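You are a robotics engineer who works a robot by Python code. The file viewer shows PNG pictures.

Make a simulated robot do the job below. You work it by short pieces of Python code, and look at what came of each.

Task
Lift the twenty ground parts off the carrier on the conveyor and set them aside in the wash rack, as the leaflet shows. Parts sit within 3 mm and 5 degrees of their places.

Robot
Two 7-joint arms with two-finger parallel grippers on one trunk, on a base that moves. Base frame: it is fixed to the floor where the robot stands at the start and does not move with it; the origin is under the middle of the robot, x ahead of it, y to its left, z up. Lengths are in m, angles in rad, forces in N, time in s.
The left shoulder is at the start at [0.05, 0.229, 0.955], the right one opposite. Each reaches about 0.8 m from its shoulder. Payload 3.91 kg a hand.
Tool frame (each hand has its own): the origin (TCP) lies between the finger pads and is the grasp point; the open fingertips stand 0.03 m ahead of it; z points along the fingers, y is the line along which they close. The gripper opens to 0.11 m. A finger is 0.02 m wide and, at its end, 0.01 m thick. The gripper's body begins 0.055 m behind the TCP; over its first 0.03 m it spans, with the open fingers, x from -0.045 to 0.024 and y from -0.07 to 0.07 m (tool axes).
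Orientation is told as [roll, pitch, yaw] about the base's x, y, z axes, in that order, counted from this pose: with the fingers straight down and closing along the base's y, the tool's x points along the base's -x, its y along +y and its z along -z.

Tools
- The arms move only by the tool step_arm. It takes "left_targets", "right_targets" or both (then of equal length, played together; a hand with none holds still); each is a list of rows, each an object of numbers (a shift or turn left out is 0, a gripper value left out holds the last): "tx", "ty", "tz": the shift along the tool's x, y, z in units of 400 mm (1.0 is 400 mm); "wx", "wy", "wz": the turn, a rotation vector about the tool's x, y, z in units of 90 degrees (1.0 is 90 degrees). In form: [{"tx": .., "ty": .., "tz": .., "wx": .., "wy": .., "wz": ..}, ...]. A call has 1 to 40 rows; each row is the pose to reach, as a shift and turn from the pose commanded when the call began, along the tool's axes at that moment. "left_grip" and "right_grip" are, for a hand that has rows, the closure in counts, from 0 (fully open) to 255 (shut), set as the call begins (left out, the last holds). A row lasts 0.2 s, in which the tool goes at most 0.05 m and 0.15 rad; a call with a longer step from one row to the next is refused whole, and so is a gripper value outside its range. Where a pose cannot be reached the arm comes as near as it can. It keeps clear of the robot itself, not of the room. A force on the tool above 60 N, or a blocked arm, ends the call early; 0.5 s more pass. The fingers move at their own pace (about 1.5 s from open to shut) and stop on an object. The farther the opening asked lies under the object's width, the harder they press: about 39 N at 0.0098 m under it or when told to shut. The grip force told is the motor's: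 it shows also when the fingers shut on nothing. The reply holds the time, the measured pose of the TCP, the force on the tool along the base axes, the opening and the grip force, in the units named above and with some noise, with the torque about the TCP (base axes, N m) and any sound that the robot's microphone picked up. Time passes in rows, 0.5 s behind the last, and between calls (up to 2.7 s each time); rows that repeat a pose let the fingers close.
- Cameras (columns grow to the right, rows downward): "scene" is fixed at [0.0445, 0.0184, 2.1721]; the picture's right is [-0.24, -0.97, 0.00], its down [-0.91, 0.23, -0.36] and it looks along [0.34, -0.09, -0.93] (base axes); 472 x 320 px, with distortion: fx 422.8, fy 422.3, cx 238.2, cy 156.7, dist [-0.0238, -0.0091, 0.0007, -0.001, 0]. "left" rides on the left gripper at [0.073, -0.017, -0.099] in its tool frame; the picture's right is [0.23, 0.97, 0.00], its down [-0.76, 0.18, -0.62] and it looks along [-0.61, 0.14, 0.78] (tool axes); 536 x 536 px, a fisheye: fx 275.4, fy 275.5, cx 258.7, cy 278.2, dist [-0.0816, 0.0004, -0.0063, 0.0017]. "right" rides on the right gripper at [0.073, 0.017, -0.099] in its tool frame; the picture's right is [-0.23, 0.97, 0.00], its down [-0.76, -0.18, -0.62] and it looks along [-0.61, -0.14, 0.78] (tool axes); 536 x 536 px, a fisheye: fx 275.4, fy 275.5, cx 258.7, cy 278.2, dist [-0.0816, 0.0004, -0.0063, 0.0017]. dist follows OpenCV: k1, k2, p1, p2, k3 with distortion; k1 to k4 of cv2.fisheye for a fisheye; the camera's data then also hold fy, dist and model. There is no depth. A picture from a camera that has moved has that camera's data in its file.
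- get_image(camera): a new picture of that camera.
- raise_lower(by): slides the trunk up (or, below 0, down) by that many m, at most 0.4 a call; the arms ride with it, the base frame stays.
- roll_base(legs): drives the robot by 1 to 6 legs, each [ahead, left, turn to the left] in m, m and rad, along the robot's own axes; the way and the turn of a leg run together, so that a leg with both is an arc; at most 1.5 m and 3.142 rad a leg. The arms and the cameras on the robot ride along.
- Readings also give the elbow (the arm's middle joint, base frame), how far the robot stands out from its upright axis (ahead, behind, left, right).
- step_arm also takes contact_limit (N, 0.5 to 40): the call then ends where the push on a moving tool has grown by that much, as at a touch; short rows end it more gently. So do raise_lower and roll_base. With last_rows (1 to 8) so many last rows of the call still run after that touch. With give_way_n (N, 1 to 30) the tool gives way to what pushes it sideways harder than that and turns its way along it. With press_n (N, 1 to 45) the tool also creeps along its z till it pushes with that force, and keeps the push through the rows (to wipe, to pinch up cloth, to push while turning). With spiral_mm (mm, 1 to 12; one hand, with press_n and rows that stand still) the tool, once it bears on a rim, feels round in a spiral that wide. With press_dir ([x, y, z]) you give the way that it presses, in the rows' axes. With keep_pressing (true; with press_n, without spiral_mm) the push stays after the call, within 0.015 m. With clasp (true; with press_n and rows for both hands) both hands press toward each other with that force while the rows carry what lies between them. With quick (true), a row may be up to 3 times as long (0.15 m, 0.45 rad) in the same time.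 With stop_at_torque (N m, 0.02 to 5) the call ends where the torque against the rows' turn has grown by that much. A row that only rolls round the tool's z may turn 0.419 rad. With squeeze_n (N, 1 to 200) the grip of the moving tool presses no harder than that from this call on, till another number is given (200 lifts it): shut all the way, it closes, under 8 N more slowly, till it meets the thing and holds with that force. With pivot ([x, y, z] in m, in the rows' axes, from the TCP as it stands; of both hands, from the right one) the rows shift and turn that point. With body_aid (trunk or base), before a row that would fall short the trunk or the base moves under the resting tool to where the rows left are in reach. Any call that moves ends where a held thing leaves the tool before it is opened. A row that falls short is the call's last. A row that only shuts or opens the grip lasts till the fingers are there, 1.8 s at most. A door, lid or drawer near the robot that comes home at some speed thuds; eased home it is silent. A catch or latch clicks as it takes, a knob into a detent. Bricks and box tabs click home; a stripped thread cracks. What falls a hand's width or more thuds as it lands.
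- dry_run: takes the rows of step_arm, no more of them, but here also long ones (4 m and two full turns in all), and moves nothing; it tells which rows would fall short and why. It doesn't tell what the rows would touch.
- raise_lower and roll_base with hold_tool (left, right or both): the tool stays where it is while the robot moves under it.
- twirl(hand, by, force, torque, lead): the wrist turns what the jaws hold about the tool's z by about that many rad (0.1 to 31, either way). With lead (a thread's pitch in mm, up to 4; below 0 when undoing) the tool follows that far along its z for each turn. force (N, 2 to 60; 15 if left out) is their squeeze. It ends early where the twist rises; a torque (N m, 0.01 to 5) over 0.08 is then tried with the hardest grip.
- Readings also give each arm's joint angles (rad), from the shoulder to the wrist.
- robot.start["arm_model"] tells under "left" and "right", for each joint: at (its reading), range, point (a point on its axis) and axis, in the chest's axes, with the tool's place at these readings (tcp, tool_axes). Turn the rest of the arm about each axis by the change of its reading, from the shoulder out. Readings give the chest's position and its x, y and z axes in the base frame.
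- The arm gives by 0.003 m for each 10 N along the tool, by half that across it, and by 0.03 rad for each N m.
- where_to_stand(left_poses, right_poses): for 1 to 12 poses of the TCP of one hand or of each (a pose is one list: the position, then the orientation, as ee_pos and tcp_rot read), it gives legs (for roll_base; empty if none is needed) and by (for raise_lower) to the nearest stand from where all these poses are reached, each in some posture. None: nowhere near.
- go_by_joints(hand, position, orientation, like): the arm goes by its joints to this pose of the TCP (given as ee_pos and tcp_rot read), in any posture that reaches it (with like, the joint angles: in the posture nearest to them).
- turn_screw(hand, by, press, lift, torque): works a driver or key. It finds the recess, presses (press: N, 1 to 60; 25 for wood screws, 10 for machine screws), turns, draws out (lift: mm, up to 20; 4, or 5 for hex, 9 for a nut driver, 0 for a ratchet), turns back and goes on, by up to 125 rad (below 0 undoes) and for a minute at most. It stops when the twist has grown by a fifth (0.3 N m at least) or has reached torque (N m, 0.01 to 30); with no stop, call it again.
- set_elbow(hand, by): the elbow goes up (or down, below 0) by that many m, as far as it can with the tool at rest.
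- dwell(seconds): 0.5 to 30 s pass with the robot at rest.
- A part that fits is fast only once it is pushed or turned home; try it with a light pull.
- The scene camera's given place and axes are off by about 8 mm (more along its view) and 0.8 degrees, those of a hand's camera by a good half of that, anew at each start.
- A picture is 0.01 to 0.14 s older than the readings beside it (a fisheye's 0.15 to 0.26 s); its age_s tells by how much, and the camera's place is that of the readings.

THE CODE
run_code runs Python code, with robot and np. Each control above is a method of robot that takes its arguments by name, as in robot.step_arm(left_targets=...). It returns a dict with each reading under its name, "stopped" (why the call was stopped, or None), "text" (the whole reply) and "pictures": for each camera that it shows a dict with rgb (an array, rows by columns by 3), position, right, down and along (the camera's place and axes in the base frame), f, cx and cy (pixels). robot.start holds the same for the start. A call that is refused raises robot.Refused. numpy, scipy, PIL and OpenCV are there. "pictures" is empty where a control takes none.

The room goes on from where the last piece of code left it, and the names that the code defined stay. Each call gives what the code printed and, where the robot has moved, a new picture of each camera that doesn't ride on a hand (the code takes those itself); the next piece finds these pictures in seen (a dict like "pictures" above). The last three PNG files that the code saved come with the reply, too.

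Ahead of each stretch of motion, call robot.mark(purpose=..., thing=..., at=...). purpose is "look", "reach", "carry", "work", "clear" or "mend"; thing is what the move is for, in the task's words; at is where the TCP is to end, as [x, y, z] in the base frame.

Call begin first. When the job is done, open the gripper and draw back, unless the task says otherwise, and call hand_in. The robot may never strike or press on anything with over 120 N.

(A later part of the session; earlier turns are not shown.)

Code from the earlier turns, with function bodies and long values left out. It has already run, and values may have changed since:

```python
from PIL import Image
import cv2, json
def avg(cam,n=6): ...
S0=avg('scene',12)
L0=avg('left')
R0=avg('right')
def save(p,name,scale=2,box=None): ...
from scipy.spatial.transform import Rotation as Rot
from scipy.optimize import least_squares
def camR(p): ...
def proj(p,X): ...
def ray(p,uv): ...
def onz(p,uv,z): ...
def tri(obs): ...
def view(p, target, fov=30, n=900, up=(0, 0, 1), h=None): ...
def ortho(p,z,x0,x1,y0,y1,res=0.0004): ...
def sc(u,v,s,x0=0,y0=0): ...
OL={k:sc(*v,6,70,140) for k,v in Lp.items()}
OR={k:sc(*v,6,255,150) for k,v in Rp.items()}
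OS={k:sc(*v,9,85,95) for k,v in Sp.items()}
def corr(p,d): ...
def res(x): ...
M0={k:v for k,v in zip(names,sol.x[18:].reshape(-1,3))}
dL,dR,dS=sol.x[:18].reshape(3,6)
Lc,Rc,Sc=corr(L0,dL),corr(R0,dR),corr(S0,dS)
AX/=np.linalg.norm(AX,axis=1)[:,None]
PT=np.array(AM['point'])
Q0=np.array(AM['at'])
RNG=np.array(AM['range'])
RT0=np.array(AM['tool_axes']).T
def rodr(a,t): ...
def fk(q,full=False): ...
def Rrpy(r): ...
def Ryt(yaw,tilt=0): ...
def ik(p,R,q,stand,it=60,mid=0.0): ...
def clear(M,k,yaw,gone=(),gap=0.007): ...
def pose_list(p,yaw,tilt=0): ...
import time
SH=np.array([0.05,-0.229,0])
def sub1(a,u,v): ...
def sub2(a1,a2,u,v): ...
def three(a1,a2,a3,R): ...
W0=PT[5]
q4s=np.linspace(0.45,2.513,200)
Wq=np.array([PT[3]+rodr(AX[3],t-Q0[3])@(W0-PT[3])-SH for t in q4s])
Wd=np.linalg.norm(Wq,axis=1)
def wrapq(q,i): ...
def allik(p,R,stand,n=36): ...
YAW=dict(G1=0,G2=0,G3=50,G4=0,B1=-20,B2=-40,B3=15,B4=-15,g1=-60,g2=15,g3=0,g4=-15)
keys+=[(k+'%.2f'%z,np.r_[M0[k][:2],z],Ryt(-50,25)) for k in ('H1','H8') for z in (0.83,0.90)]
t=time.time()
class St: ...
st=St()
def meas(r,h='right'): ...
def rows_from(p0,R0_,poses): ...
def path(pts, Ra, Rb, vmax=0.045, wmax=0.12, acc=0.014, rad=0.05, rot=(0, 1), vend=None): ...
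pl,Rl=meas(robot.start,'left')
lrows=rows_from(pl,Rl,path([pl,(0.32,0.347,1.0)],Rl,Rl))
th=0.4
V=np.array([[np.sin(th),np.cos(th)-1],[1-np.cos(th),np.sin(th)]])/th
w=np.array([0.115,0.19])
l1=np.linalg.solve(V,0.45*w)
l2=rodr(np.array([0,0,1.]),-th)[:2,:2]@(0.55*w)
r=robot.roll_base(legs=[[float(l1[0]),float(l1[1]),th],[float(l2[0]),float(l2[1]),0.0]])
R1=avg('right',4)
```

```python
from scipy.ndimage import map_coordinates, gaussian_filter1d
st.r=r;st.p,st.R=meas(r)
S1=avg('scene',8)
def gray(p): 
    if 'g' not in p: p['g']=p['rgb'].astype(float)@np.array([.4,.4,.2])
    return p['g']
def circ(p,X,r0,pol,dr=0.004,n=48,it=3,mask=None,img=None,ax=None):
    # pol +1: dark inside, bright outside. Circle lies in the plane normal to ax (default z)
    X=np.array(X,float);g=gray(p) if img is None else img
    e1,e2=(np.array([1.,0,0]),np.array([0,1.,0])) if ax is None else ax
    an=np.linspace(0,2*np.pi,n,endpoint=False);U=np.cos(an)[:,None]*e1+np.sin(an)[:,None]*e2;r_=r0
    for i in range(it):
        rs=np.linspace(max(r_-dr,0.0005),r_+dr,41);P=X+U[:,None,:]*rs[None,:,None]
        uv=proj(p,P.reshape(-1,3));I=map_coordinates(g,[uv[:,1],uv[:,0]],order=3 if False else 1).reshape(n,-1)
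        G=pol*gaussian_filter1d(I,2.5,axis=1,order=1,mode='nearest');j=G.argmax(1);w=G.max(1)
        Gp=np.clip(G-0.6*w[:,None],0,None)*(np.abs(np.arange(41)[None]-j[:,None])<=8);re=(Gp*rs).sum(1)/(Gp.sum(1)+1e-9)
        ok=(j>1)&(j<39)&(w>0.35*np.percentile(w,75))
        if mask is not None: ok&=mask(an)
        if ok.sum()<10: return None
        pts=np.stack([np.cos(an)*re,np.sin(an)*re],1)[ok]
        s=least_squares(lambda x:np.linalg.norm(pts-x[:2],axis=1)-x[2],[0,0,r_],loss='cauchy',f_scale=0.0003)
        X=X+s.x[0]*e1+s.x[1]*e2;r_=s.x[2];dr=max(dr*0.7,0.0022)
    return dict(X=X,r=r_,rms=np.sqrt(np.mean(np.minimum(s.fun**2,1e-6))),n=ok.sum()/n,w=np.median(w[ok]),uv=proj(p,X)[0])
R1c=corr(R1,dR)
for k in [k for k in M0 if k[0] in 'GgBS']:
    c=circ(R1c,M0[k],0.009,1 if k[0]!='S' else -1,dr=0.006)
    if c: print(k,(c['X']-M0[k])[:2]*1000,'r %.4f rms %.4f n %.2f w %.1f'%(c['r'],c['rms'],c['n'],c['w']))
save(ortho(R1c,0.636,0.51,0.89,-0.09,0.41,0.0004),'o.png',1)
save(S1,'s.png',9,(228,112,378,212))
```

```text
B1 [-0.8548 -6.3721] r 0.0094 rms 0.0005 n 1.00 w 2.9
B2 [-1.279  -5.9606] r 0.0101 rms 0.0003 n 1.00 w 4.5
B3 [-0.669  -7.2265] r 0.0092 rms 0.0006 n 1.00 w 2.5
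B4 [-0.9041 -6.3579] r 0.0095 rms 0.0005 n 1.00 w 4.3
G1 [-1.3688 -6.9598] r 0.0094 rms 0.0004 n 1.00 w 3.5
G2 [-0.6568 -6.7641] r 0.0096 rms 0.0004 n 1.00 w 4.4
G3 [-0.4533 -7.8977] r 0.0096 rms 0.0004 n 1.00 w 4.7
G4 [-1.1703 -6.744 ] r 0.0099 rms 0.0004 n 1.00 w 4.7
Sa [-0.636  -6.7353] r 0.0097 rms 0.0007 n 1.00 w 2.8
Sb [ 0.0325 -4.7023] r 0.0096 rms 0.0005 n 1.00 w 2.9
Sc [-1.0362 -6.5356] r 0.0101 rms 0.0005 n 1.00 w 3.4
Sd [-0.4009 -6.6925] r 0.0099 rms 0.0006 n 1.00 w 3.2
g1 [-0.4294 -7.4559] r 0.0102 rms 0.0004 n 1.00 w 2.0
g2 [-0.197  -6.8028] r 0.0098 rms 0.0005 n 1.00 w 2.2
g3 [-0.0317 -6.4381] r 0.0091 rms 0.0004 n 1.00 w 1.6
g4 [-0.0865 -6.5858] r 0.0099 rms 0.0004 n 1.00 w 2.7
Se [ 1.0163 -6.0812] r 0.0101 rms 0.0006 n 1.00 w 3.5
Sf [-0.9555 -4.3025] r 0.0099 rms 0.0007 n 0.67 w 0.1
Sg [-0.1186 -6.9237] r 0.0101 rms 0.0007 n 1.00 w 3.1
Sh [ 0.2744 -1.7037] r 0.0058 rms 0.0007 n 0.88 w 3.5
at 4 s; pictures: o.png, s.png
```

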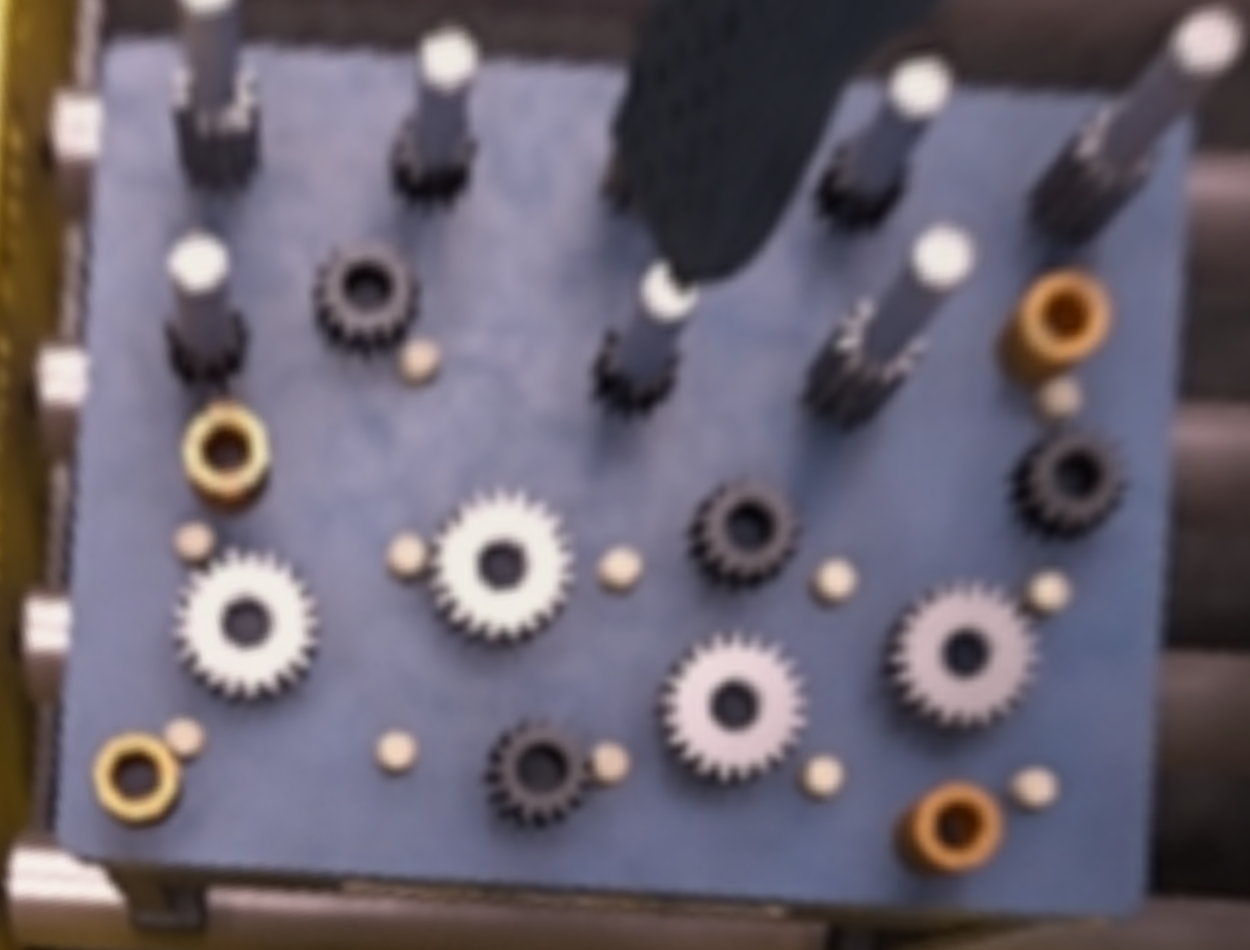

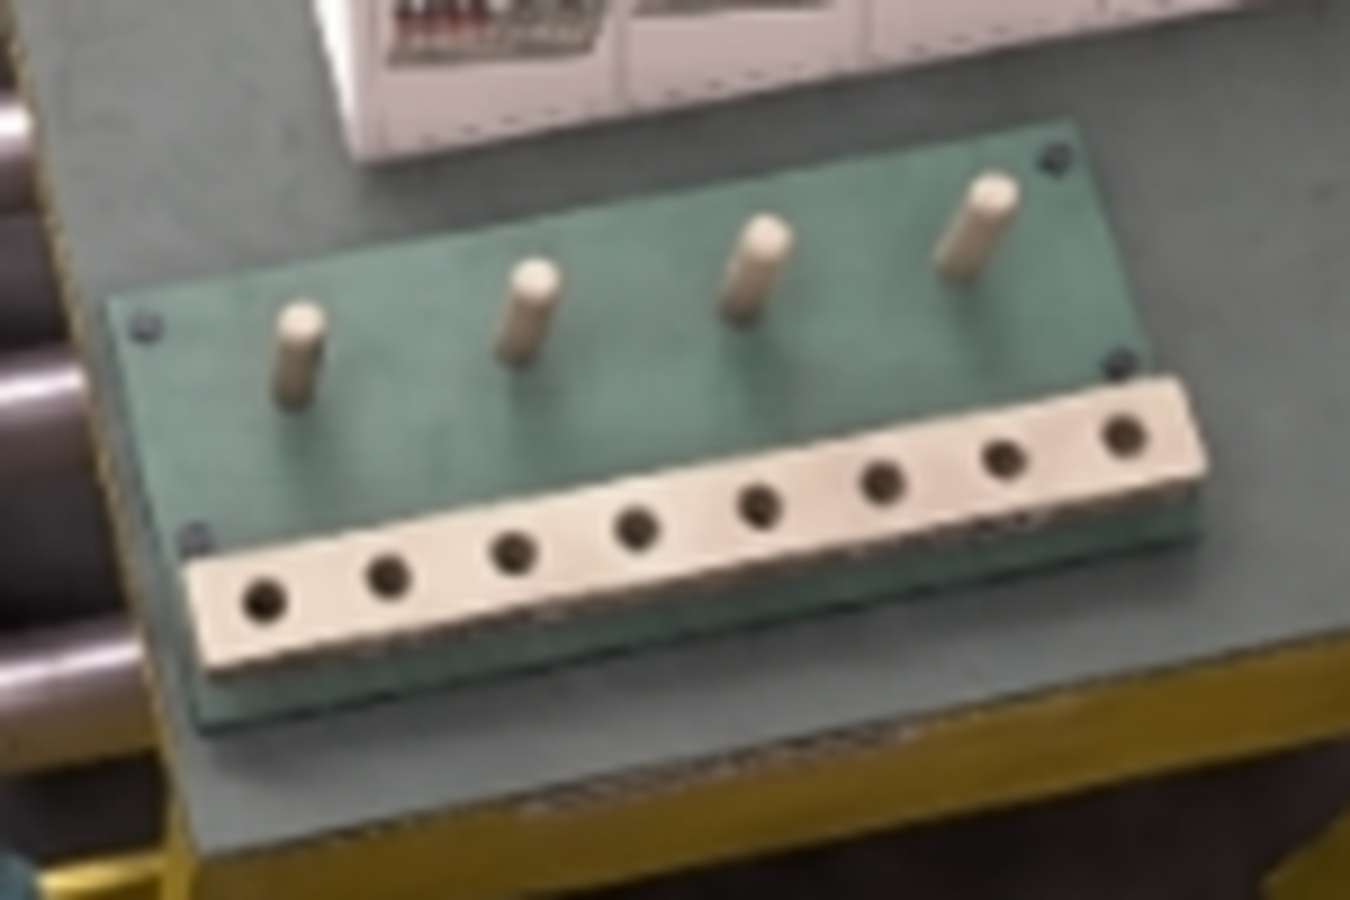

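```python
VIEWS=[]
def snap(tag,n=3):
    p=avg('right',n);p['tag']=tag;p['r']=st.r;p['cmd']=(st.p.copy(),st.R.copy());VIEWS.append(p);return p
R1['tag']='stand';R1['r']=st.r;R1['cmd']=(st.p.copy(),st.R.copy());VIEWS.append(R1)
def cnt(w): return int(round(np.clip(255*(1-w/0.1102),0,255)))
def play(poses,grip=None,quiet=False,**kw):
    rows=rows_from(st.p,st.R,poses)
    if grip is not None: kw['right_grip']=grip
    r=robot.step_arm(right_targets=rows,**kw);st.r=r;pm,Rm=meas(r)
    if r['stopped']: st.p,st.R=pm,Rm
    else: st.p,st.R=poses[-1][0].copy(),poses[-1][1].copy()
    er=Rot.from_matrix(Rm@poses[-1][1].T).as_rotvec();st.log.append(r)
    if not quiet:
        print('t',r['time_s'],'n',len(rows),'pos',pm,'err',np.round((pm-poses[-1][0])*1000,1),np.round(er*1000),'F',r['right_force'],'w',r['right_width'],r['right_gripper_force'],'q',r['right_joint angles'],'elb',r['right_elbow'],'STOP '+str(r['stopped']) if r['stopped'] else '')
        ex=[l for l in r['text'].split('\n') if not any(l.startswith(s) for s in('time_s','left_','right_','trunk','robot x','stands out','chest'))]
        if ex: print('   ',ex)
    return r
def dry(poses): return robot.dry_run(right_targets=rows_from(st.p,st.R,poses))['text']
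tg=np.array([0.642,0.315,0.76]);ps=path([st.p,(0.635,0.315,0.88),tg],st.R,Ryt(2),rad=0.1)
print(dry(ps))
robot.mark(purpose='reach',thing='large gear',at=[0.642,0.315,0.65])
r=play(ps,cnt(0.076))
p=snap('hG4');save(p,'r.png',2);print(p['position'],r['chest position'])
```

```text
every row is in reach
t 6.9 n 10 pos [0.6404 0.317  0.7592] err [-1.6  2.  -0.8] [-3.  3. -1.] F [0.4, -0.1, 0.0] w 0.0759 0.1 q [1.681, 0.342, -1.758, 1.323, 1.709, -1.456, 1.321] elb [0.5544, 0.0291, 0.9834] 
    ["right joints allow a turn about the tool's z of: [1.745, -4.189]"]
[0.5669 0.3319 0.8569] [0.1164, 0.1901, 0.9554]
at 7 s; pictures: scene, r.png
```

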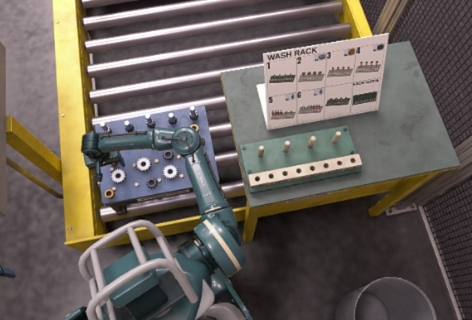

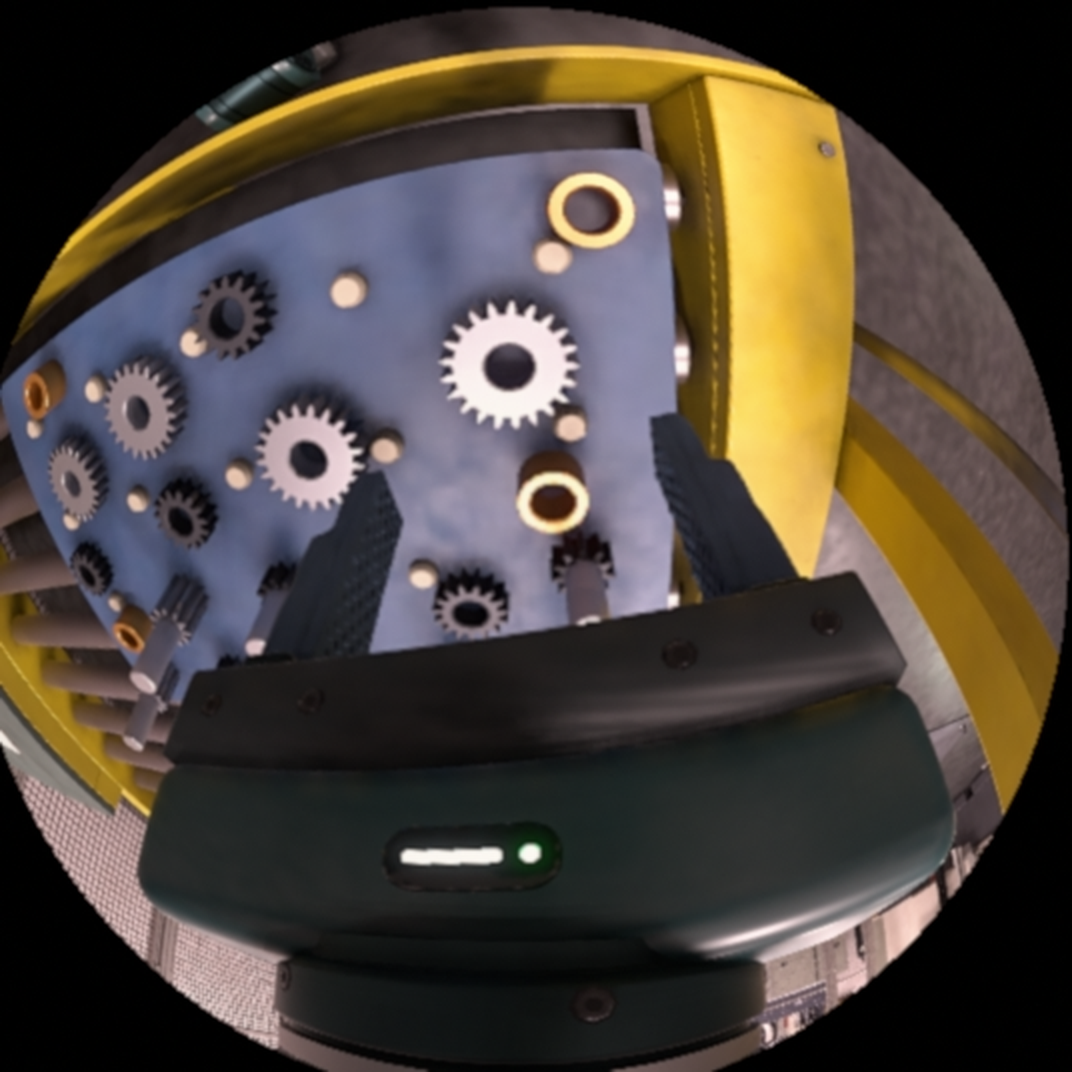

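```python
R0['r']=robot.start;R0['tag']='start'
for p in [R0]+VIEWS:
    pm,Rm=meas(p['r']);q=np.array(p['r']['right_joint angles']);a,b=fk(q);C=np.array(p['r']['chest axes']).T
    print(p['tag'],Rm.T@(p['position']-pm),Rot.from_matrix(Rm.T@camR(p)).as_rotvec(),'fk-meas',C@a+p['r']['chest position']-pm,Rot.from_matrix(C@b@Rm.T).as_rotvec())
MAP={k:v.copy() for k,v in M0.items()}
for k in MAP:
    if k[0] in 'GgBSp': MAP[k]+=np.array([0.003,-0.002,-0.008])
HE=dR.copy()
RR=dict(G=(0.01,1),g=(0.01,1),B=(0.01,1),S=(0.009,-1),H=(0.01,1),P=(0.008,-1),p=(0.0075,-1))
def detect(p,keys,dr=0.004,q=None,verbose=True):
    q=q or corr(p,HE);out={}
    for k in keys:
        uv=proj(q,MAP[k])[0]
        if np.hypot(uv[0]-q['cx'],uv[1]-q['cy'])>255 and q['model']=='fisheye': continue
        r0,pol=RR[k[0]];c=circ(q,MAP[k],r0,pol,dr=dr)
        if c is None: continue
        good=c['n']>0.8 and c['rms']<0.0006 and abs(c['r']-r0)<0.0016 and c['w']>0.8
        if verbose: print(' ',k,np.round((c['X']-MAP[k])[:2]*1000,1),'r %.4f rms %.4f n %.2f w %.1f'%(c['r'],c['rms'],c['n'],c['w']),good)
        if good: out[k]=c['uv']
    return out
def show(p,obs,name='r.png',s=2,box=None,q=None):
    im=cv2.resize(p['rgb'],None,fx=s,fy=s,interpolation=cv2.INTER_CUBIC)
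    for k,uv in obs.items():
        c=tuple(int(round(v)) for v in (np.array(uv)+.5)*s-.5);cv2.drawMarker(im,c,(0,255,0),cv2.MARKER_CROSS,8,1);cv2.putText(im,k,(c[0]+8,c[1]-8),0,0.45,(255,0,0),1)
    if box: im=im[box[1]*s:box[3]*s,box[0]*s:box[2]*s]
    Image.fromarray(im).save(name)
CK=[k for k in MAP if k[0] in 'GgBS']
for p in [R0,L0]+VIEWS:
    print(p.get('tag'));p['obs']=detect(p,CK,0.005,q=corr(p,dL) if p is L0 else None)
show(VIEWS[-1],VIEWS[-1]['obs'])
```

```text
start [ 0.0751  0.0167 -0.0969] [-0.4813 -0.6023  1.7264] fk-meas [-0.0024  0.0008  0.0002] [ 0.0017 -0.0014 -0.    ]
stand [ 0.0744  0.017  -0.0986] [-0.4772 -0.6047  1.7243] fk-meas [-0.0008  0.0016  0.0016] [ 0.0002 -0.001  -0.0006]
hG4 [ 0.0732  0.0171 -0.0975] [-0.4798 -0.6039  1.7238] fk-meas [0.0002 0.0009 0.0025] [-0.0011 -0.0022 -0.001 ]
start
  B1 [0.5 2.9] r 0.0095 rms 0.0004 n 1.00 w 4.0 True
  B2 [1. 9.] r 0.0090 rms 0.0005 n 1.00 w 2.0 True
  B3 [3.8 3.3] r 0.0087 rms 0.0006 n 1.00 w 3.1 True
  B4 [2.9 7.5] r 0.0086 rms 0.0005 n 1.00 w 1.9 True
  G1 [1.5 3.5] r 0.0094 rms 0.0005 n 1.00 w 3.9 True
  G2 [1.7 5.8] r 0.0109 rms 0.0004 n 0.48 w 3.8 False
  G3 [6.1 3.6] r 0.0182 rms 0.0006 n 0.35 w 3.0 False
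  G4 [2.2 7.4] r 0.0092 rms 0.0005 n 1.00 w 2.4 True
  Sa [ 2.  -0.1] r 0.0096 rms 0.0007 n 0.62 w 0.0 False
  Sb [4.7 3.4] r 0.0097 rms 0.0006 n 1.00 w 2.8 True
  Sc [3.3 6.4] r 0.0081 rms 0.0006 n 0.77 w 1.5 False
  Sd [-7.1 -0.8] r 0.0098 rms 0.0006 n 0.71 w 0.1 False
  g1 [1.3 4.7] r 0.0096 rms 0.0004 n 1.00 w 1.8 True
  g2 [3.3 4. ] r 0.0094 rms 0.0005 n 1.00 w 1.9 True
  g3 [3.5 3.1] r 0.0090 rms 0.0005 n 1.00 w 2.2 True
  g4 [-0.9 -0.3] r 0.0106 rms 0.0007 n 0.62 w 0.0 False
  Se [  9.2 -16.9] r 0.0299 rms 0.0007 n 0.42 w 0.2 False
  Sf [-4.7 -1.6] r 0.0085 rms 0.0007 n 0.62 w 0.0 False
  Sg [1.  2.8] r 0.0076 rms 0.0007 n 1.00 w 2.4 False
  Sh [4.4 1.5] r 0.0062 rms 0.0007 n 0.98 w 2.8 False
None
  B1 [ 0.9 -2.4] r 0.0100 rms 0.0005 n 1.00 w 3.9 True
  B2 [0.6 2.9] r 0.0104 rms 0.0003 n 1.00 w 5.8 True
  B3 [ 3.1 -3.3] r 0.0098 rms 0.0006 n 1.00 w 3.0 True
  B4 [3.1 2.1] r 0.0097 rms 0.0004 n 1.00 w 5.3 True
  G1 [ 1.2 -2.6] r 0.0103 rms 0.0005 n 1.00 w 4.7 True
  G2 [ 1.3 -1.6] r 0.0102 rms 0.0004 n 1.00 w 5.5 True
  G3 [ 2.5 -1.4] r 0.0100 rms 0.0005 n 0.85 w 4.6 True
  G4 [1.8 1.3] r 0.0100 rms 0.0005 n 1.00 w 5.1 True
  Sa [ 2.9 -3.2] r 0.0073 rms 0.0007 n 0.69 w 2.9 False
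  Sb [ 3.9 -2.2] r 0.0079 rms 0.0007 n 0.94 w 4.7 False
  Sc [4.  1.8] r 0.0099 rms 0.0007 n 1.00 w 2.9 False
  Sd [6.3 0.7] r 0.0097 rms 0.0007 n 1.00 w 3.8 False
  g1 [ 1.4 -0.9] r 0.0106 rms 0.0004 n 1.00 w 3.1 True
  g2 [ 3.  -1.9] r 0.0106 rms 0.0004 n 1.00 w 3.0 True
  g3 [ 3.8 -3.7] r 0.0101 rms 0.0005 n 1.00 w 2.0 True
  g4 [5.6 0.8] r 0.0101 rms 0.0007 n 1.00 w 3.1 False
  Se [4.7 1.9] r 0.0087 rms 0.0006 n 0.54 w 3.0 False
  Sf [-3.8  2.7] r 0.0123 rms 0.0007 n 0.62 w 0.3 False
  Sg [2.7 1. ] r 0.0075 rms 0.0007 n 0.69 w 0.1 False
  Sh [-0.7  2.5] r 0.0102 rms 0.0006 n 0.60 w 0.4 False
stand
  B1 [-2.1 -8.8] r 0.0096 rms 0.0004 n 1.00 w 2.4 True
  B2 [-2.1 -3. ] r 0.0103 rms 0.0003 n 1.00 w 3.7 True
  B3 [ 1.1 -9.6] r 0.0092 rms 0.0005 n 1.00 w 2.0 True
  B4 [ 0.4 -4. ] r 0.0097 rms 0.0005 n 1.00 w 3.6 True
  G1 [-1.5 -9.1] r 0.0095 rms 0.0004 n 1.00 w 2.9 True
  G2 [-1.2 -7.5] r 0.0097 rms 0.0005 n 1.00 w 3.7 True
  G3 [ 0.  -7.4] r 0.0097 rms 0.0005 n 1.00 w 3.9 True
  G4 [-1.  -4.5] r 0.0100 rms 0.0004 n 1.00 w 3.9 True
  Sa [ 2.1 -8.9] r 0.0094 rms 0.0005 n 1.00 w 2.1 True
  Sb [ 2.5 -6.8] r 0.0098 rms 0.0005 n 1.00 w 2.4 True
  Sc [ 1.8 -4. ] r 0.0100 rms 0.0005 n 1.00 w 2.8 True
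  Sd [ 3.7 -5.8] r 0.0097 rms 0.0006 n 1.00 w 2.6 False
  g1 [-1.2 -7. ] r 0.0103 rms 0.0004 n 1.00 w 1.6 True
  g2 [ 0.6 -7.7] r 0.0099 rms 0.0005 n 1.00 w 1.9 True
  g3 [ 1.  -9.4] r 0.0092 rms 0.0004 n 1.00 w 1.3 True
  g4 [ 2.1 -5.1] r 0.0100 rms 0.0005 n 1.00 w 2.2 True
  Se [ 5.  -3.6] r 0.0103 rms 0.0005 n 1.00 w 2.8 True
  Sf [ 1.3 -5.6] r 0.0092 rms 0.0007 n 0.65 w 0.1 False
  Sg [ 2.9 -8.3] r 0.0096 rms 0.0005 n 1.00 w 2.4 True
  Sh [ 0.  -2.9] r 0.0068 rms 0.0007 n 0.92 w 2.7 False
hG4
  B1 [-1.5  8.7] r 0.0148 rms 0.0007 n 0.38 w 0.9 False
  B2 [-6.2 -1.6] r 0.0114 rms 0.0001 n 1.00 w 8.9 True
  B3 [ 0.9 -2.3] r 0.0043 rms 0.0006 n 0.50 w 1.2 False
  B4 [ 1.9 -4.1] r 0.0111 rms 0.0002 n 1.00 w 8.1 True
  G1 [-1.   7.5] r 0.0105 rms 0.0005 n 0.48 w 1.6 False
  G2 [-2.5  2.5] r 0.0144 rms 0.0008 n 0.50 w 0.7 False
  G3 [ -0.3 -11.8] r 0.0109 rms 0.0003 n 1.00 w 6.5 True
  G4 [-2.1 -4.7] r 0.0113 rms 0.0001 n 1.00 w 8.8 True
  Sa [-10.8  -3.8] r 0.0185 rms 0.0007 n 0.56 w 0.3 False
  Sb [-108.   -79.3] r 0.1358 rms 0.0006 n 0.31 w 1.6 False
  Sc [ 2.2 -3.3] r 0.0062 rms 0.0003 n 0.44 w 4.3 False
  Sd [-3.5  4. ] r 0.0071 rms 0.0007 n 0.62 w 0.0 False
  g1 [ 0.6 -2.4] r 0.0146 rms 0.0007 n 0.54 w 1.9 False
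  g2 [0.6 4.9] r 0.0108 rms 0.0007 n 0.69 w 1.7 False
  g3 [1.9 5.3] r 0.0115 rms 0.0008 n 0.81 w 1.1 False
  g4 [ 6.7 -7.5] r 0.0108 rms 0.0003 n 1.00 w 3.7 True
  Se [0.3 0.6] r 0.0073 rms 0.0007 n 0.77 w 0.2 False
  Sf [-7.8 -0.9] r 0.0121 rms 0.0007 n 0.77 w 0.1 False
  Sg [-4.1  4.5] r 0.0104 rms 0.0006 n 0.48 w 0.2 False
  Sh [-2.9 -0.3] r 0.0123 rms 0.0006 n 0.69 w 0.2 False
at 7 s; pictures: r.png
```

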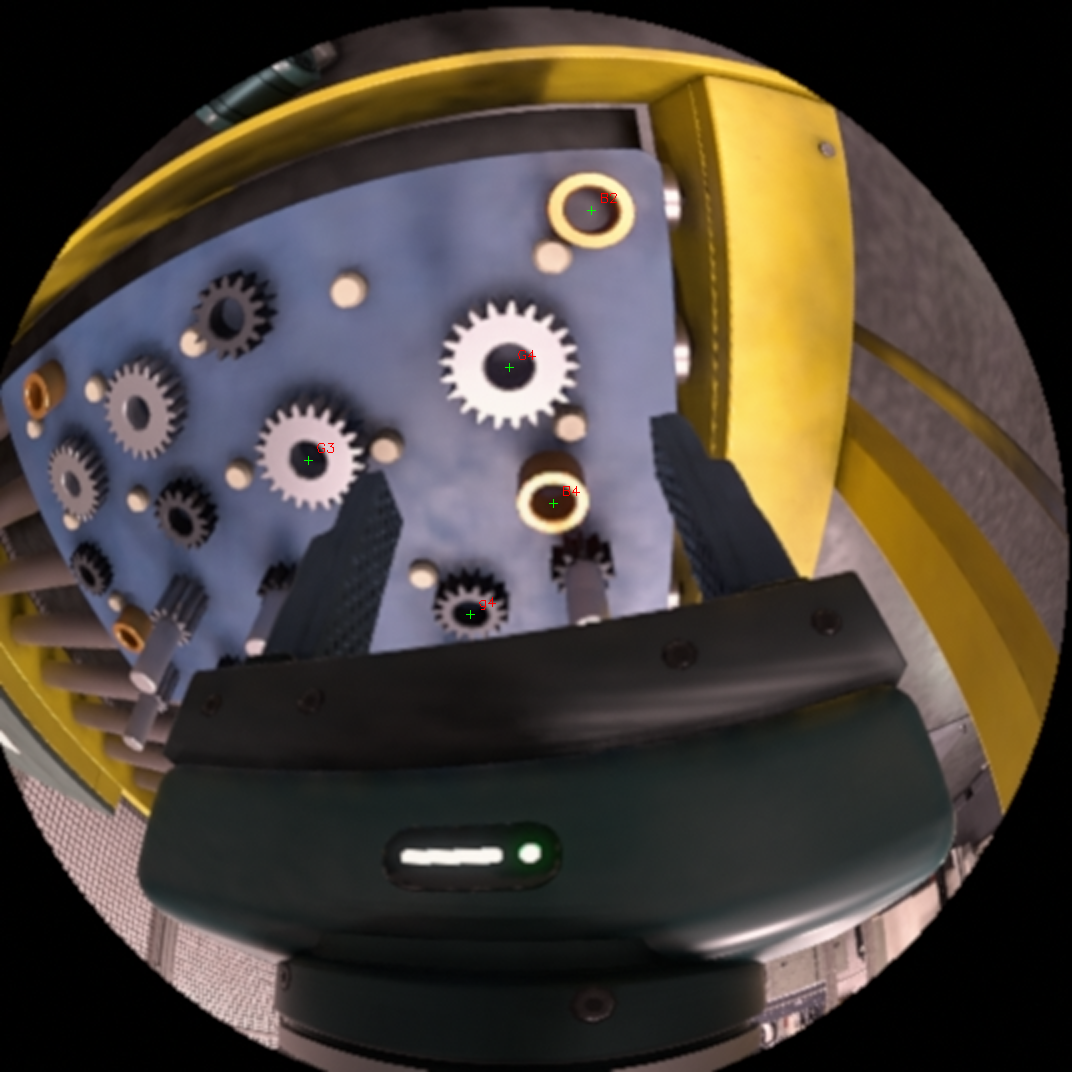

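```python
from scipy.sparse import lil_matrix
for k,v in dict(H3=(513,553),H4=(637,529),H5=(759,506),H6=(882,483),P1=(302,321),sBL=(145,327)).items(): OS[k]=sc(*v,9,228,112)
for p,o in ((R0,OR),(L0,OL)):
    for k,v in o.items():
        if k not in p['obs']: p['obs'][k]=v
S0['obs']=OS;S0['tag']='scene';L0['tag']='left'
MAP['sBL']=onz(Sc,OS['sBL'],0.755)[0]
def wshift(p,d):
    q=dict(p);Rz=rodr(np.array([0,0,1.]),d[2]);q['position']=Rz@p['position']+np.r_[d[:2],0]
    for k in ('right','down','along'): q[k]=Rz@p[k]
    return q
def base_cam(p): return p
def BA(views,verbose=True,spos=0.0007,srot=0.0015,extra=None,src=None):
    global HE,dL,dS
    src=src or base_cam
    allv=[R0,L0,S0]+views;cn={}
    for p in allv:
        for k in p['obs']: cn[k]=cn.get(k,0)+1
    ks=[k for k in MAP if cn.get(k,0)>=2];ix={k:i for i,k in enumerate(ks)};nv=len(views)+1;o=21+6*nv
    G=[[ix[k] for k in ks if k[0]==c] for c in 'GgBpHPs']+[[ix[k] for k in g if k in ix] for g in (['cFR','cFL','cBR'],['lfBL','lfBR','tFL'],['Sa','Sb','Se','Sf'],['Sc','Sd','Sg','Sh'])];G=[g for g in G if len(g)>1]
    pre=[]
    for p in allv:
        kk=[k for k in p['obs'] if k in ix];sg=np.array([(0.25 if k[0] in 'GgBHS' else 0.6) for k in kk])
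        if p is S0: sg=sg*0+0.25
        pre.append((np.array([ix[k] for k in kk],int),np.array([p['obs'][k] for k in kk]).reshape(-1,2),sg[:,None],src(p) if (p is not L0 and p is not S0) else p))
    def cam(i,x):
        p=pre[i][3]
        if i==0: return wshift(corr(corr(p,x[21:27]),x[:6]),x[18:21])
        if i==1: return wshift(corr(p,x[6:12]),x[18:21])
        if i==2: return corr(p,x[12:18])
        return corr(corr(p,x[21+6*(i-2):27+6*(i-2)]),x[:6])
    def f(x):
        X=x[o:].reshape(-1,3);r=[]
        for i,(j,uv,sg,_) in enumerate(pre):
            if len(j): 
                e=((proj(cam(i,x),X[j])-uv)/sg).ravel();r.append(np.sign(e)*np.sqrt(4*np.log1p(e*e/4)))
        r+= [x[:3]/0.003,x[3:6]/0.005,x[6:9]/0.003,x[9:12]/0.005,x[12:15]/0.008,x[15:18]/0.01,x[18:21]/0.002,(x[21:o].reshape(-1,6)/np.r_[[spos]*3,[srot]*3]).ravel()]
        for g in G: r.append((X[g,2]-X[g,2].mean())/0.0003)
        if extra: r.append(extra(x[:6],{k:X[i] for k,i in ix.items()}))
        return np.concatenate(r)
    x0=np.r_[HE,dL,dS,np.zeros(3+6*nv),np.array([MAP[k] for k in ks]).ravel()]
    s=least_squares(f,x0,x_scale=0.001,max_nfev=25);x=s.x
    HE,dL,dS=x[:6].copy(),x[6:12].copy(),x[12:18].copy()
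    for k,i in ix.items(): MAP[k]=x[o+3*i:o+3*i+3].copy()
    sd=np.sqrt(np.diag(np.linalg.pinv(s.jac.T@s.jac)))
    for i,p in enumerate(allv):
        p['fit']=cam(i,x);j,uv,sg,_=pre[i]
        if verbose and len(j): print(p['tag'],len(j),'rms px %.2f'%np.sqrt(np.mean((proj(p['fit'],x[o:].reshape(-1,3)[j])-uv)**2)),np.round(x[21+6*max(i-2,0):27+6*max(i-2,0)]*1000,1) if i not in(1,2) else '')
    print('cost %.1f'%s.cost,'HE',np.round(HE*1000,1),'sd',np.round(sd[:6]*1000,1),'odo',np.round(x[18:21]*1000,1))
    return {k:sd[o+3*i:o+3*i+3] for k,i in ix.items()}
t=time.time();BA(VIEWS)
RR.update(G=(0.0102,1),g=(0.0102,1),B=(0.0102,1),S=(0.0095,-1))
VIEWS[-1]['obs']=detect(VIEWS[-1],[k for k in CK if k not in('Sf','Se','Sd','Sg','Sc','Sh')],q=VIEWS[-1]['fit'])
SD=BA(VIEWS);print(time.time()-t)
for k in MAP: print(k,MAP[k],np.round(SD.get(k,np.zeros(3))*1000,1))
```

```text
start 42 rms px 0.24 [-0.1  0.1 -0.2 -0.1  0.3 -0.4]
left 30 rms px 0.25 
scene 48 rms px 0.11 
stand 17 rms px 0.10 [ 0.3  0.2 -0.1 -0.4  0.4 -0.4]
hG4 5 rms px 0.07 [-0.2 -0.1  0.3  0.4 -0.3  0. ]
cost 33.8 HE [ 1.4  3.1 -0.5 -0.5  4.2 -8.4] sd [2.  2.1 2.1 2.5 2.2 2.6] odo [-0.7 -1.1 -0.2]
  B1 [0.1 1.2] r 0.0095 rms 0.0006 n 1.00 w 1.7 False
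  B2 [-0.1  0. ] r 0.0106 rms 0.0001 n 1.00 w 8.6 True
  B3 [0.4 1.7] r 0.0086 rms 0.0007 n 1.00 w 1.8 False
  B4 [-0.  -0.1] r 0.0103 rms 0.0002 n 1.00 w 7.8 True
  G1 [0.2 0.8] r 0.0090 rms 0.0005 n 1.00 w 1.8 True
  G2 [-0.4  0.4] r 0.0096 rms 0.0004 n 1.00 w 3.5 True
  G3 [0.  0.1] r 0.0101 rms 0.0003 n 1.00 w 6.3 True
  G4 [-0.  0.] r 0.0105 rms 0.0001 n 1.00 w 8.5 True
  Sa [ 0.5 -2. ] r 0.0098 rms 0.0007 n 0.96 w 1.5 False
  Sb [-0.   0.2] r 0.0106 rms 0.0006 n 1.00 w 2.4 False
  g1 [0.2 0.4] r 0.0101 rms 0.0003 n 1.00 w 2.2 True
  g2 [-0.4  0.5] r 0.0096 rms 0.0004 n 1.00 w 2.0 True
  g3 [-0.2  1.3] r 0.0086 rms 0.0007 n 1.00 w 1.2 False
  g4 [ 0.3 -0.1] r 0.0100 rms 0.0003 n 1.00 w 3.6 True
start 42 rms px 0.28 [-0.1  0.1 -0.2 -0.2  0.3 -0.3]
left 30 rms px 0.25 
scene 48 rms px 0.10 
stand 17 rms px 0.10 [ 0.3  0.1 -0.1 -0.4  0.4 -0.2]
hG4 9 rms px 0.08 [-0.2 -0.1  0.3  0.5 -0.4 -0.4]
cost 34.7 HE [ 1.5  3.2 -0.4 -0.3  3.9 -8.7] sd [1.9 2.1 2.1 2.4 2.1 2.5] odo [-0.7 -1.2 -0.3]
23.111372232437134
B1 [0.5575 0.037  0.6506] [2.2 2.2 2.7]
B2 [0.5771 0.3574 0.6507] [2.  2.1 2.7]
B3 [ 0.7561 -0.0044  0.6507] [2.5 2.3 2.7]
B4 [0.7043 0.322  0.6507] [2.2 2.1 2.7]
G1 [0.6271 0.0309 0.6441] [2.3 2.2 2.6]
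G2 [0.6063 0.122  0.6442] [2.2 2.1 2.6]
G3 [0.6621 0.2134 0.6442] [2.2 2.1 2.6]
G4 [0.6392 0.3145 0.6441] [2.1 2.1 2.7]
H1 [ 0.4518 -0.1681  0.7932] [2.5 2.4 3.2]
H2 [ 0.449  -0.2165  0.7932] [2.5 2.5 3.2]
H7 [ 0.4347 -0.4588  0.7932] [3.  3.2 3.2]
H8 [ 0.4318 -0.5067  0.7932] [3.1 3.4 3.2]
P2 [ 0.5372 -0.2974  0.8312] [2.9 2.8 3.3]
P3 [ 0.532  -0.3883  0.8312] [3.  3.1 3.3]
P4 [ 0.5271 -0.4788  0.8312] [3.2 3.4 3.3]
Sa [ 0.8115 -0.0152  0.7108] [2.7 2.4 2.8]
Sb [0.7382 0.0738 0.7108] [2.4 2.2 2.7]
Sc [0.7541 0.3305 0.6846] [2.4 2.2 2.8]
Sd [0.8277 0.2403 0.6845] [2.6 2.3 2.8]
cBR [ 0.8554 -0.0696  0.6292] [3.4 2.6 3.6]
cFL [0.5485 0.3901 0.6291] [2.3 2.3 3.6]
cFR [ 0.5252 -0.0487  0.6291] [2.7 2.5 3.5]
cvFL [0.467  0.5835 0.5147] [2.8 3.5 6.2]
g1 [0.5818 0.198  0.644 ] [2.1 2.1 2.6]
g2 [0.6772 0.1159 0.6441] [2.2 2.1 2.6]
g3 [ 0.6974 -0.0137  0.6441] [2.4 2.3 2.6]
g4 [0.7716 0.2667 0.6442] [2.4 2.2 2.6]
lfBL [ 0.6336 -0.2623  0.7513] [3.2 2.9 4. ]
lfBR [ 0.6084 -0.6847  0.7513] [3.9 4.4 4. ]
lfTR [ 0.761  -0.6955  1.0157] [4.4 4.4 4. ]
p1 [ 0.5763 -0.0019  0.6346] [2.5 2.4 2.8]
p10 [ 0.7334 -0.0113  0.6346] [2.7 2.4 2.8]
p11 [0.7491 0.2458 0.6346] [2.6 2.3 2.8]
p2 [0.5816 0.0843 0.6346] [2.3 2.2 2.8]
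p3 [0.5869 0.1691 0.6346] [2.3 2.2 2.8]
p4 [0.5915 0.2551 0.6346] [2.2 2.2 2.8]
p5 [0.597  0.34   0.6346] [2.2 2.2 2.8]
p6 [ 0.6555 -0.0065  0.6346] [2.6 2.3 2.8]
p7 [0.6601 0.0792 0.6346] [2.5 2.3 2.8]
p8 [0.6697 0.2501 0.6346] [2.4 2.2 2.8]
p9 [0.6757 0.3355 0.6346] [2.4 2.3 2.8]
sFL [ 0.4912 -0.1535  0.7631] [2.7 2.5 3.9]
sFR [ 0.4688 -0.5278  0.7631] [3.3 3.7 3.9]
tFL [ 0.3726 -0.1215  0.7513] [2.5 2.5 4.1]
Se [0.8324 0.3263 0.7108] [2.5 2.3 2.8]
Sf [0.829  0.1548 0.6962] [0. 0. 0.]
Sg [0.8171 0.0696 0.6845] [2.6 2.4 2.8]
Sh [0.7505 0.1593 0.6701] [0. 0. 0.]
p12 [0.671  0.1644 0.6195] [0. 0. 0.]
P1 [ 0.5441 -0.2096  0.8268] [0. 0. 0.]
H3 [ 0.4461 -0.2651  0.7932] [2.6 2.7 3.2]
H4 [ 0.4435 -0.3137  0.7932] [2.7 2.8 3.2]
H5 [ 0.4403 -0.3616  0.7932] [2.8 2.9 3.2]
H6 [ 0.4372 -0.4104  0.7932] [2.9 3.1 3.2]
sBL [ 0.582  -0.1581  0.7631] [2.9 2.5 3.9]
at 7 s; pictures: none, as the robot has not moved
```

```python
def toolcam(p,he=None):
    # the camera in the tool frame
    q=dict(p);Rn=Rot.from_rotvec(TCrot).as_matrix();q['position']=TCpos.copy();q['right'],q['down'],q['along']=Rn.T
    return corr(q,HE if he is None else he)
TCrot=np.array([-0.4794,-0.6036,1.7248]);TCpos=np.array([0.0735,0.017,-0.0985])
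ims=[]
for p,w in ((R1,0.1103),(VIEWS[1],0.0759)):
    q=toolcam(p);row=[]
    for s in (-1,1):
        c=proj(q,[0,s*w/2,0.015])[0].round().astype(int);x0,y0=c[0]-35,c[1]-35
        im=cv2.resize((255*(p['rgb'][y0:y0+70,x0:x0+70]/255.)**0.55).astype(np.uint8),None,fx=9,fy=9,interpolation=cv2.INTER_CUBIC)
        for X in ([0.01,s*w/2,0.03],[-0.01,s*w/2,0.03],[0.01,s*(w/2+0.01),0.03],[0,s*w/2,0.03],[0.01,s*w/2,0],[-0.01,s*w/2,0]):
            uv=(proj(q,X)[0]-[x0,y0]+.5)*9-.5;cv2.drawMarker(im,tuple(int(v) for v in uv),(255,0,0),cv2.MARKER_CROSS,10,1)
        row.append(im);print(w,s,x0,y0)
    ims.append(np.hstack(row))
Image.fromarray(np.vstack(ims)).save('f.png')
```

```text
0.1103 -1 123 233
0.1103 1 327 194
0.0759 -1 151 227
0.0759 1 295 200
at 7 s; pictures: f.png
```

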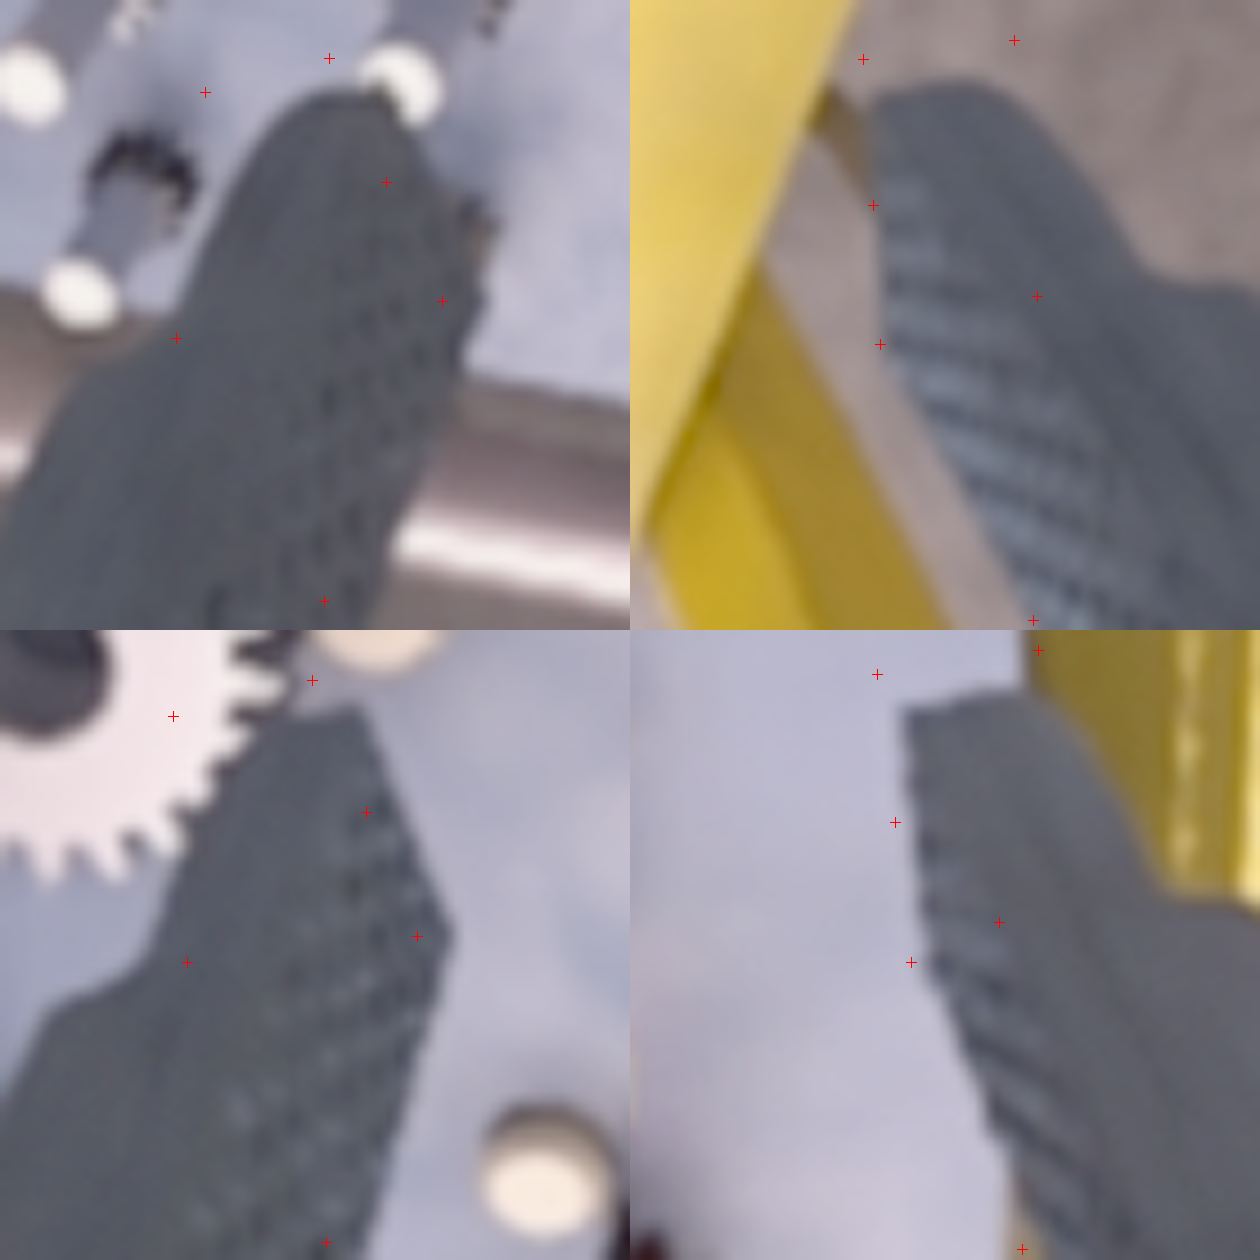

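```python
FT=[(0.0759,-1,1,sc(358,706-630,9,151,227)),(0.0759,-1,-1,sc(455,937-630,9,151,227)),(0.0759,1,1,sc(903-630,708-630,9,295,200)),(0.0759,1,-1,sc(930-630,965-630,9,295,200)),
    (0.1103,-1,1,sc(380,86,9,123,233)),(0.1103,-1,-1,sc(487,300,9,123,233)),(0.1103,1,1,sc(874-630,100,9,327,194)),(0.1103,1,-1,sc(890-630,350,9,327,194))]
def BA(views,verbose=True,spos=0.0007,srot=0.0015,src=None,extra=None,nfev=30):
    global HE,dL,dS,FP
    src=src or base_cam
    allv=[R0,L0,S0]+views;cn={}
    for p in allv:
        for k in p['obs']: cn[k]=cn.get(k,0)+1
    ks=[k for k in MAP if cn.get(k,0)>=2];ix={k:i for i,k in enumerate(ks)};nv=len(views)+1;o=24+6*nv
    G=[[ix[k] for k in ks if k[0]==c] for c in 'GgBpHPs']+[[ix[k] for k in g if k in ix] for g in (['cFR','cFL','cBR'],['lfBL','lfBR','tFL'],['Sa','Sb','Se','Sf'],['Sc','Sd','Sg','Sh'])];G=[g for g in G if len(g)>1]
    blocks=[]
    def cam(i,x,p):
        if i==0: return wshift(corr(corr(p,x[24:30]),x[:6]),x[18:21])
        if i==1: return wshift(corr(p,x[6:12]),x[18:21])
        if i==2: return corr(p,x[12:18])
        return corr(corr(p,x[24+6*(i-2):30+6*(i-2)]),x[:6])
    pre=[]
    for i,p in enumerate(allv):
        kk=[k for k in p['obs'] if k in ix];sg=np.array([(0.25 if k[0] in 'GgBHS' or i==2 else 0.6) for k in kk])
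        pp=src(p) if i not in(1,2) else p;pp={k:pp[k] for k in('position','right','down','along','f','fy','cx','cy','dist','model')}
        cols=[list(range(6))+[18,19,20]+list(range(24,30)),list(range(6,12))+[18,19,20],list(range(12,18))][i] if i<3 else list(range(6))+list(range(24+6*(i-2),30+6*(i-2)))
        pre.append((np.array([ix[k] for k in kk],int),np.array([p['obs'][k] for k in kk]).reshape(-1,2),sg[:,None],pp,cols))
    tc={k:R0[k] for k in('f','fy','cx','cy','dist','model')}
    def fv(i,x,X):
        j,uv,sg,pp,_=pre[i];return ((proj(cam(i,x,pp),X)-uv)/sg).ravel()
    def fo(x):
        X=x[o:].reshape(-1,3)
        r=[x[:3]/0.003,x[3:6]/0.005,x[6:9]/0.003,x[9:12]/0.005,x[12:15]/0.008,x[15:18]/0.01,x[18:21]/0.002,(x[24:o].reshape(-1,6)/np.r_[[spos]*3,[srot]*3]).ravel(),x[21:24]/[0.002,0.0005,0.0005]]
        for g in G: r.append((X[g,2]-X[g,2].mean())/0.0003)
        return np.concatenate(r)
    def ff(x):
        P=np.array([[sx*(0.009+x[21]),s*(w/2+x[22]),0.03+x[23]] for w,s,sx,_ in FT])
        r=((proj(toolcam(tc,x[:6]),P)-np.array([u for *_,u in FT]))/0.8).ravel()
        return r if extra is None else np.r_[r,extra(x[:6])]
    x=np.r_[HE,dL,dS,np.zeros(6+6*nv),np.array([MAP[k] for k in ks]).ravel()];N=len(x);h=1e-6
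    r0=fo(np.zeros(N));Jo=np.array([fo(e)-r0 for e in np.eye(N)]).T
    for it in range(8):
        H=Jo.T@Jo;ro=fo(x);g=Jo.T@ro;cost=ro@ro/2;X=x[o:].reshape(-1,3)
        rf=ff(x);cols=[0,1,2,3,4,5,21,22,23];J=np.array([(ff(x+h*np.eye(1,N,c)[0])-rf)/h for c in cols]).T
        H[np.ix_(cols,cols)]+=J.T@J;g[cols]+=J.T@rf;cost+=rf@rf/2
        for i,(j,uv,sg,pp,cols) in enumerate(pre):
            if not len(j): continue
            e=fv(i,x,X[j]);J=np.zeros((len(e),len(cols)+3*len(j)))
            for a,c in enumerate(cols): J[:,a]=(fv(i,x+h*np.eye(1,N,c)[0],X[j])-e)/h
            for a in range(3):
                d=(fv(i,x,X[j]+h*np.eye(3)[a])-e)/h;J[np.arange(len(e)),len(cols)+3*(np.arange(len(e))//2)+a]=d
            w=1/(1+e*e/4);cc=list(cols)+[o+3*a+b for a in j for b in range(3)]
            H[np.ix_(cc,cc)]+=J.T@(J*w[:,None]);g[cc]+=J.T@(w*e);cost+=2*np.log1p(e*e/4).sum()
        x=x-np.linalg.solve(H,g)
    HE,dL,dS,FP=x[:6].copy(),x[6:12].copy(),x[12:18].copy(),x[21:24].copy()
    for k,i in ix.items(): MAP[k]=x[o+3*i:o+3*i+3].copy()
    sd=np.sqrt(np.diag(np.linalg.inv(H)))
    for i,p in enumerate(allv):
        j,uv,sg,pp,_=pre[i];p['fit']=dict(cam(i,x,pp),rgb=p['rgb']);p['dev']=x[24+6*max(i-2,0):30+6*max(i-2,0)]
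        if verbose and len(j) and (verbose is True or i>=len(allv)-verbose): print(p['tag'],len(j),'rms px %.2f'%np.sqrt(np.mean((proj(p['fit'],x[o:].reshape(-1,3)[j])-uv)**2)),np.round(p['dev']*1000,1) if i not in(1,2) else '')
    print('cost %.1f'%cost,'HE',np.round(HE*1000,1),'sd',np.round(sd[:6]*1000,1),'odo',np.round(x[18:21]*1000,1),'FP',np.round(FP*1000,1),'fing rms %.2f'%(0.8*np.sqrt(np.mean(rf[:16]**2))))
    return {k:sd[o+3*i:o+3*i+3] for k,i in ix.items()}
t=time.time();SD=BA(VIEWS);print(time.time()-t)
for k in ('G4','B4','p9','cFL','P2','H1'): print(k,MAP[k],np.round(SD[k]*1000,1))
p=VIEWS[-1];c=MAP['G4']
save(ortho(p['fit'],c[2],c[0]-.05,c[0]+.05,c[1]-.05,c[1]+.05,0.0001),'o.png',1)
```

```text
start 42 rms px 0.28 [-0.   0.2 -0.1 -0.2  0.2 -0.4]
left 30 rms px 0.25 
scene 48 rms px 0.10 
stand 17 rms px 0.10 [ 0.6  0.  -0.2 -0.2  1.   0. ]
hG4 9 rms px 0.08 [-0.4  0.1  0.4  0.3 -0.6 -0.5]
cost 37.8 HE [-0.6  2.6 -3.1  0.2  3.6 -7.9] sd [0.3 0.5 1.2 2.3 1.9 2. ] odo [-0.6 -1.2 -0.3] FP [ 0.1 -0.2  0.1] fing rms 0.34
0.49281859397888184
G4 [0.6368 0.3126 0.6461] [1.1 0.7 1.8]
B4 [0.7017 0.3201 0.6526] [1.3 0.7 1.8]
p9 [0.6732 0.3336 0.6365] [1.5 1.1 2. ]
cFL [0.5462 0.3883 0.6311] [1.5 1.3 2.9]
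P2 [ 0.5344 -0.2986  0.8331] [2.  2.1 2.5]
H1 [ 0.4491 -0.1695  0.7952] [1.5 1.6 2.3]
at 7 s; pictures: o.png
```

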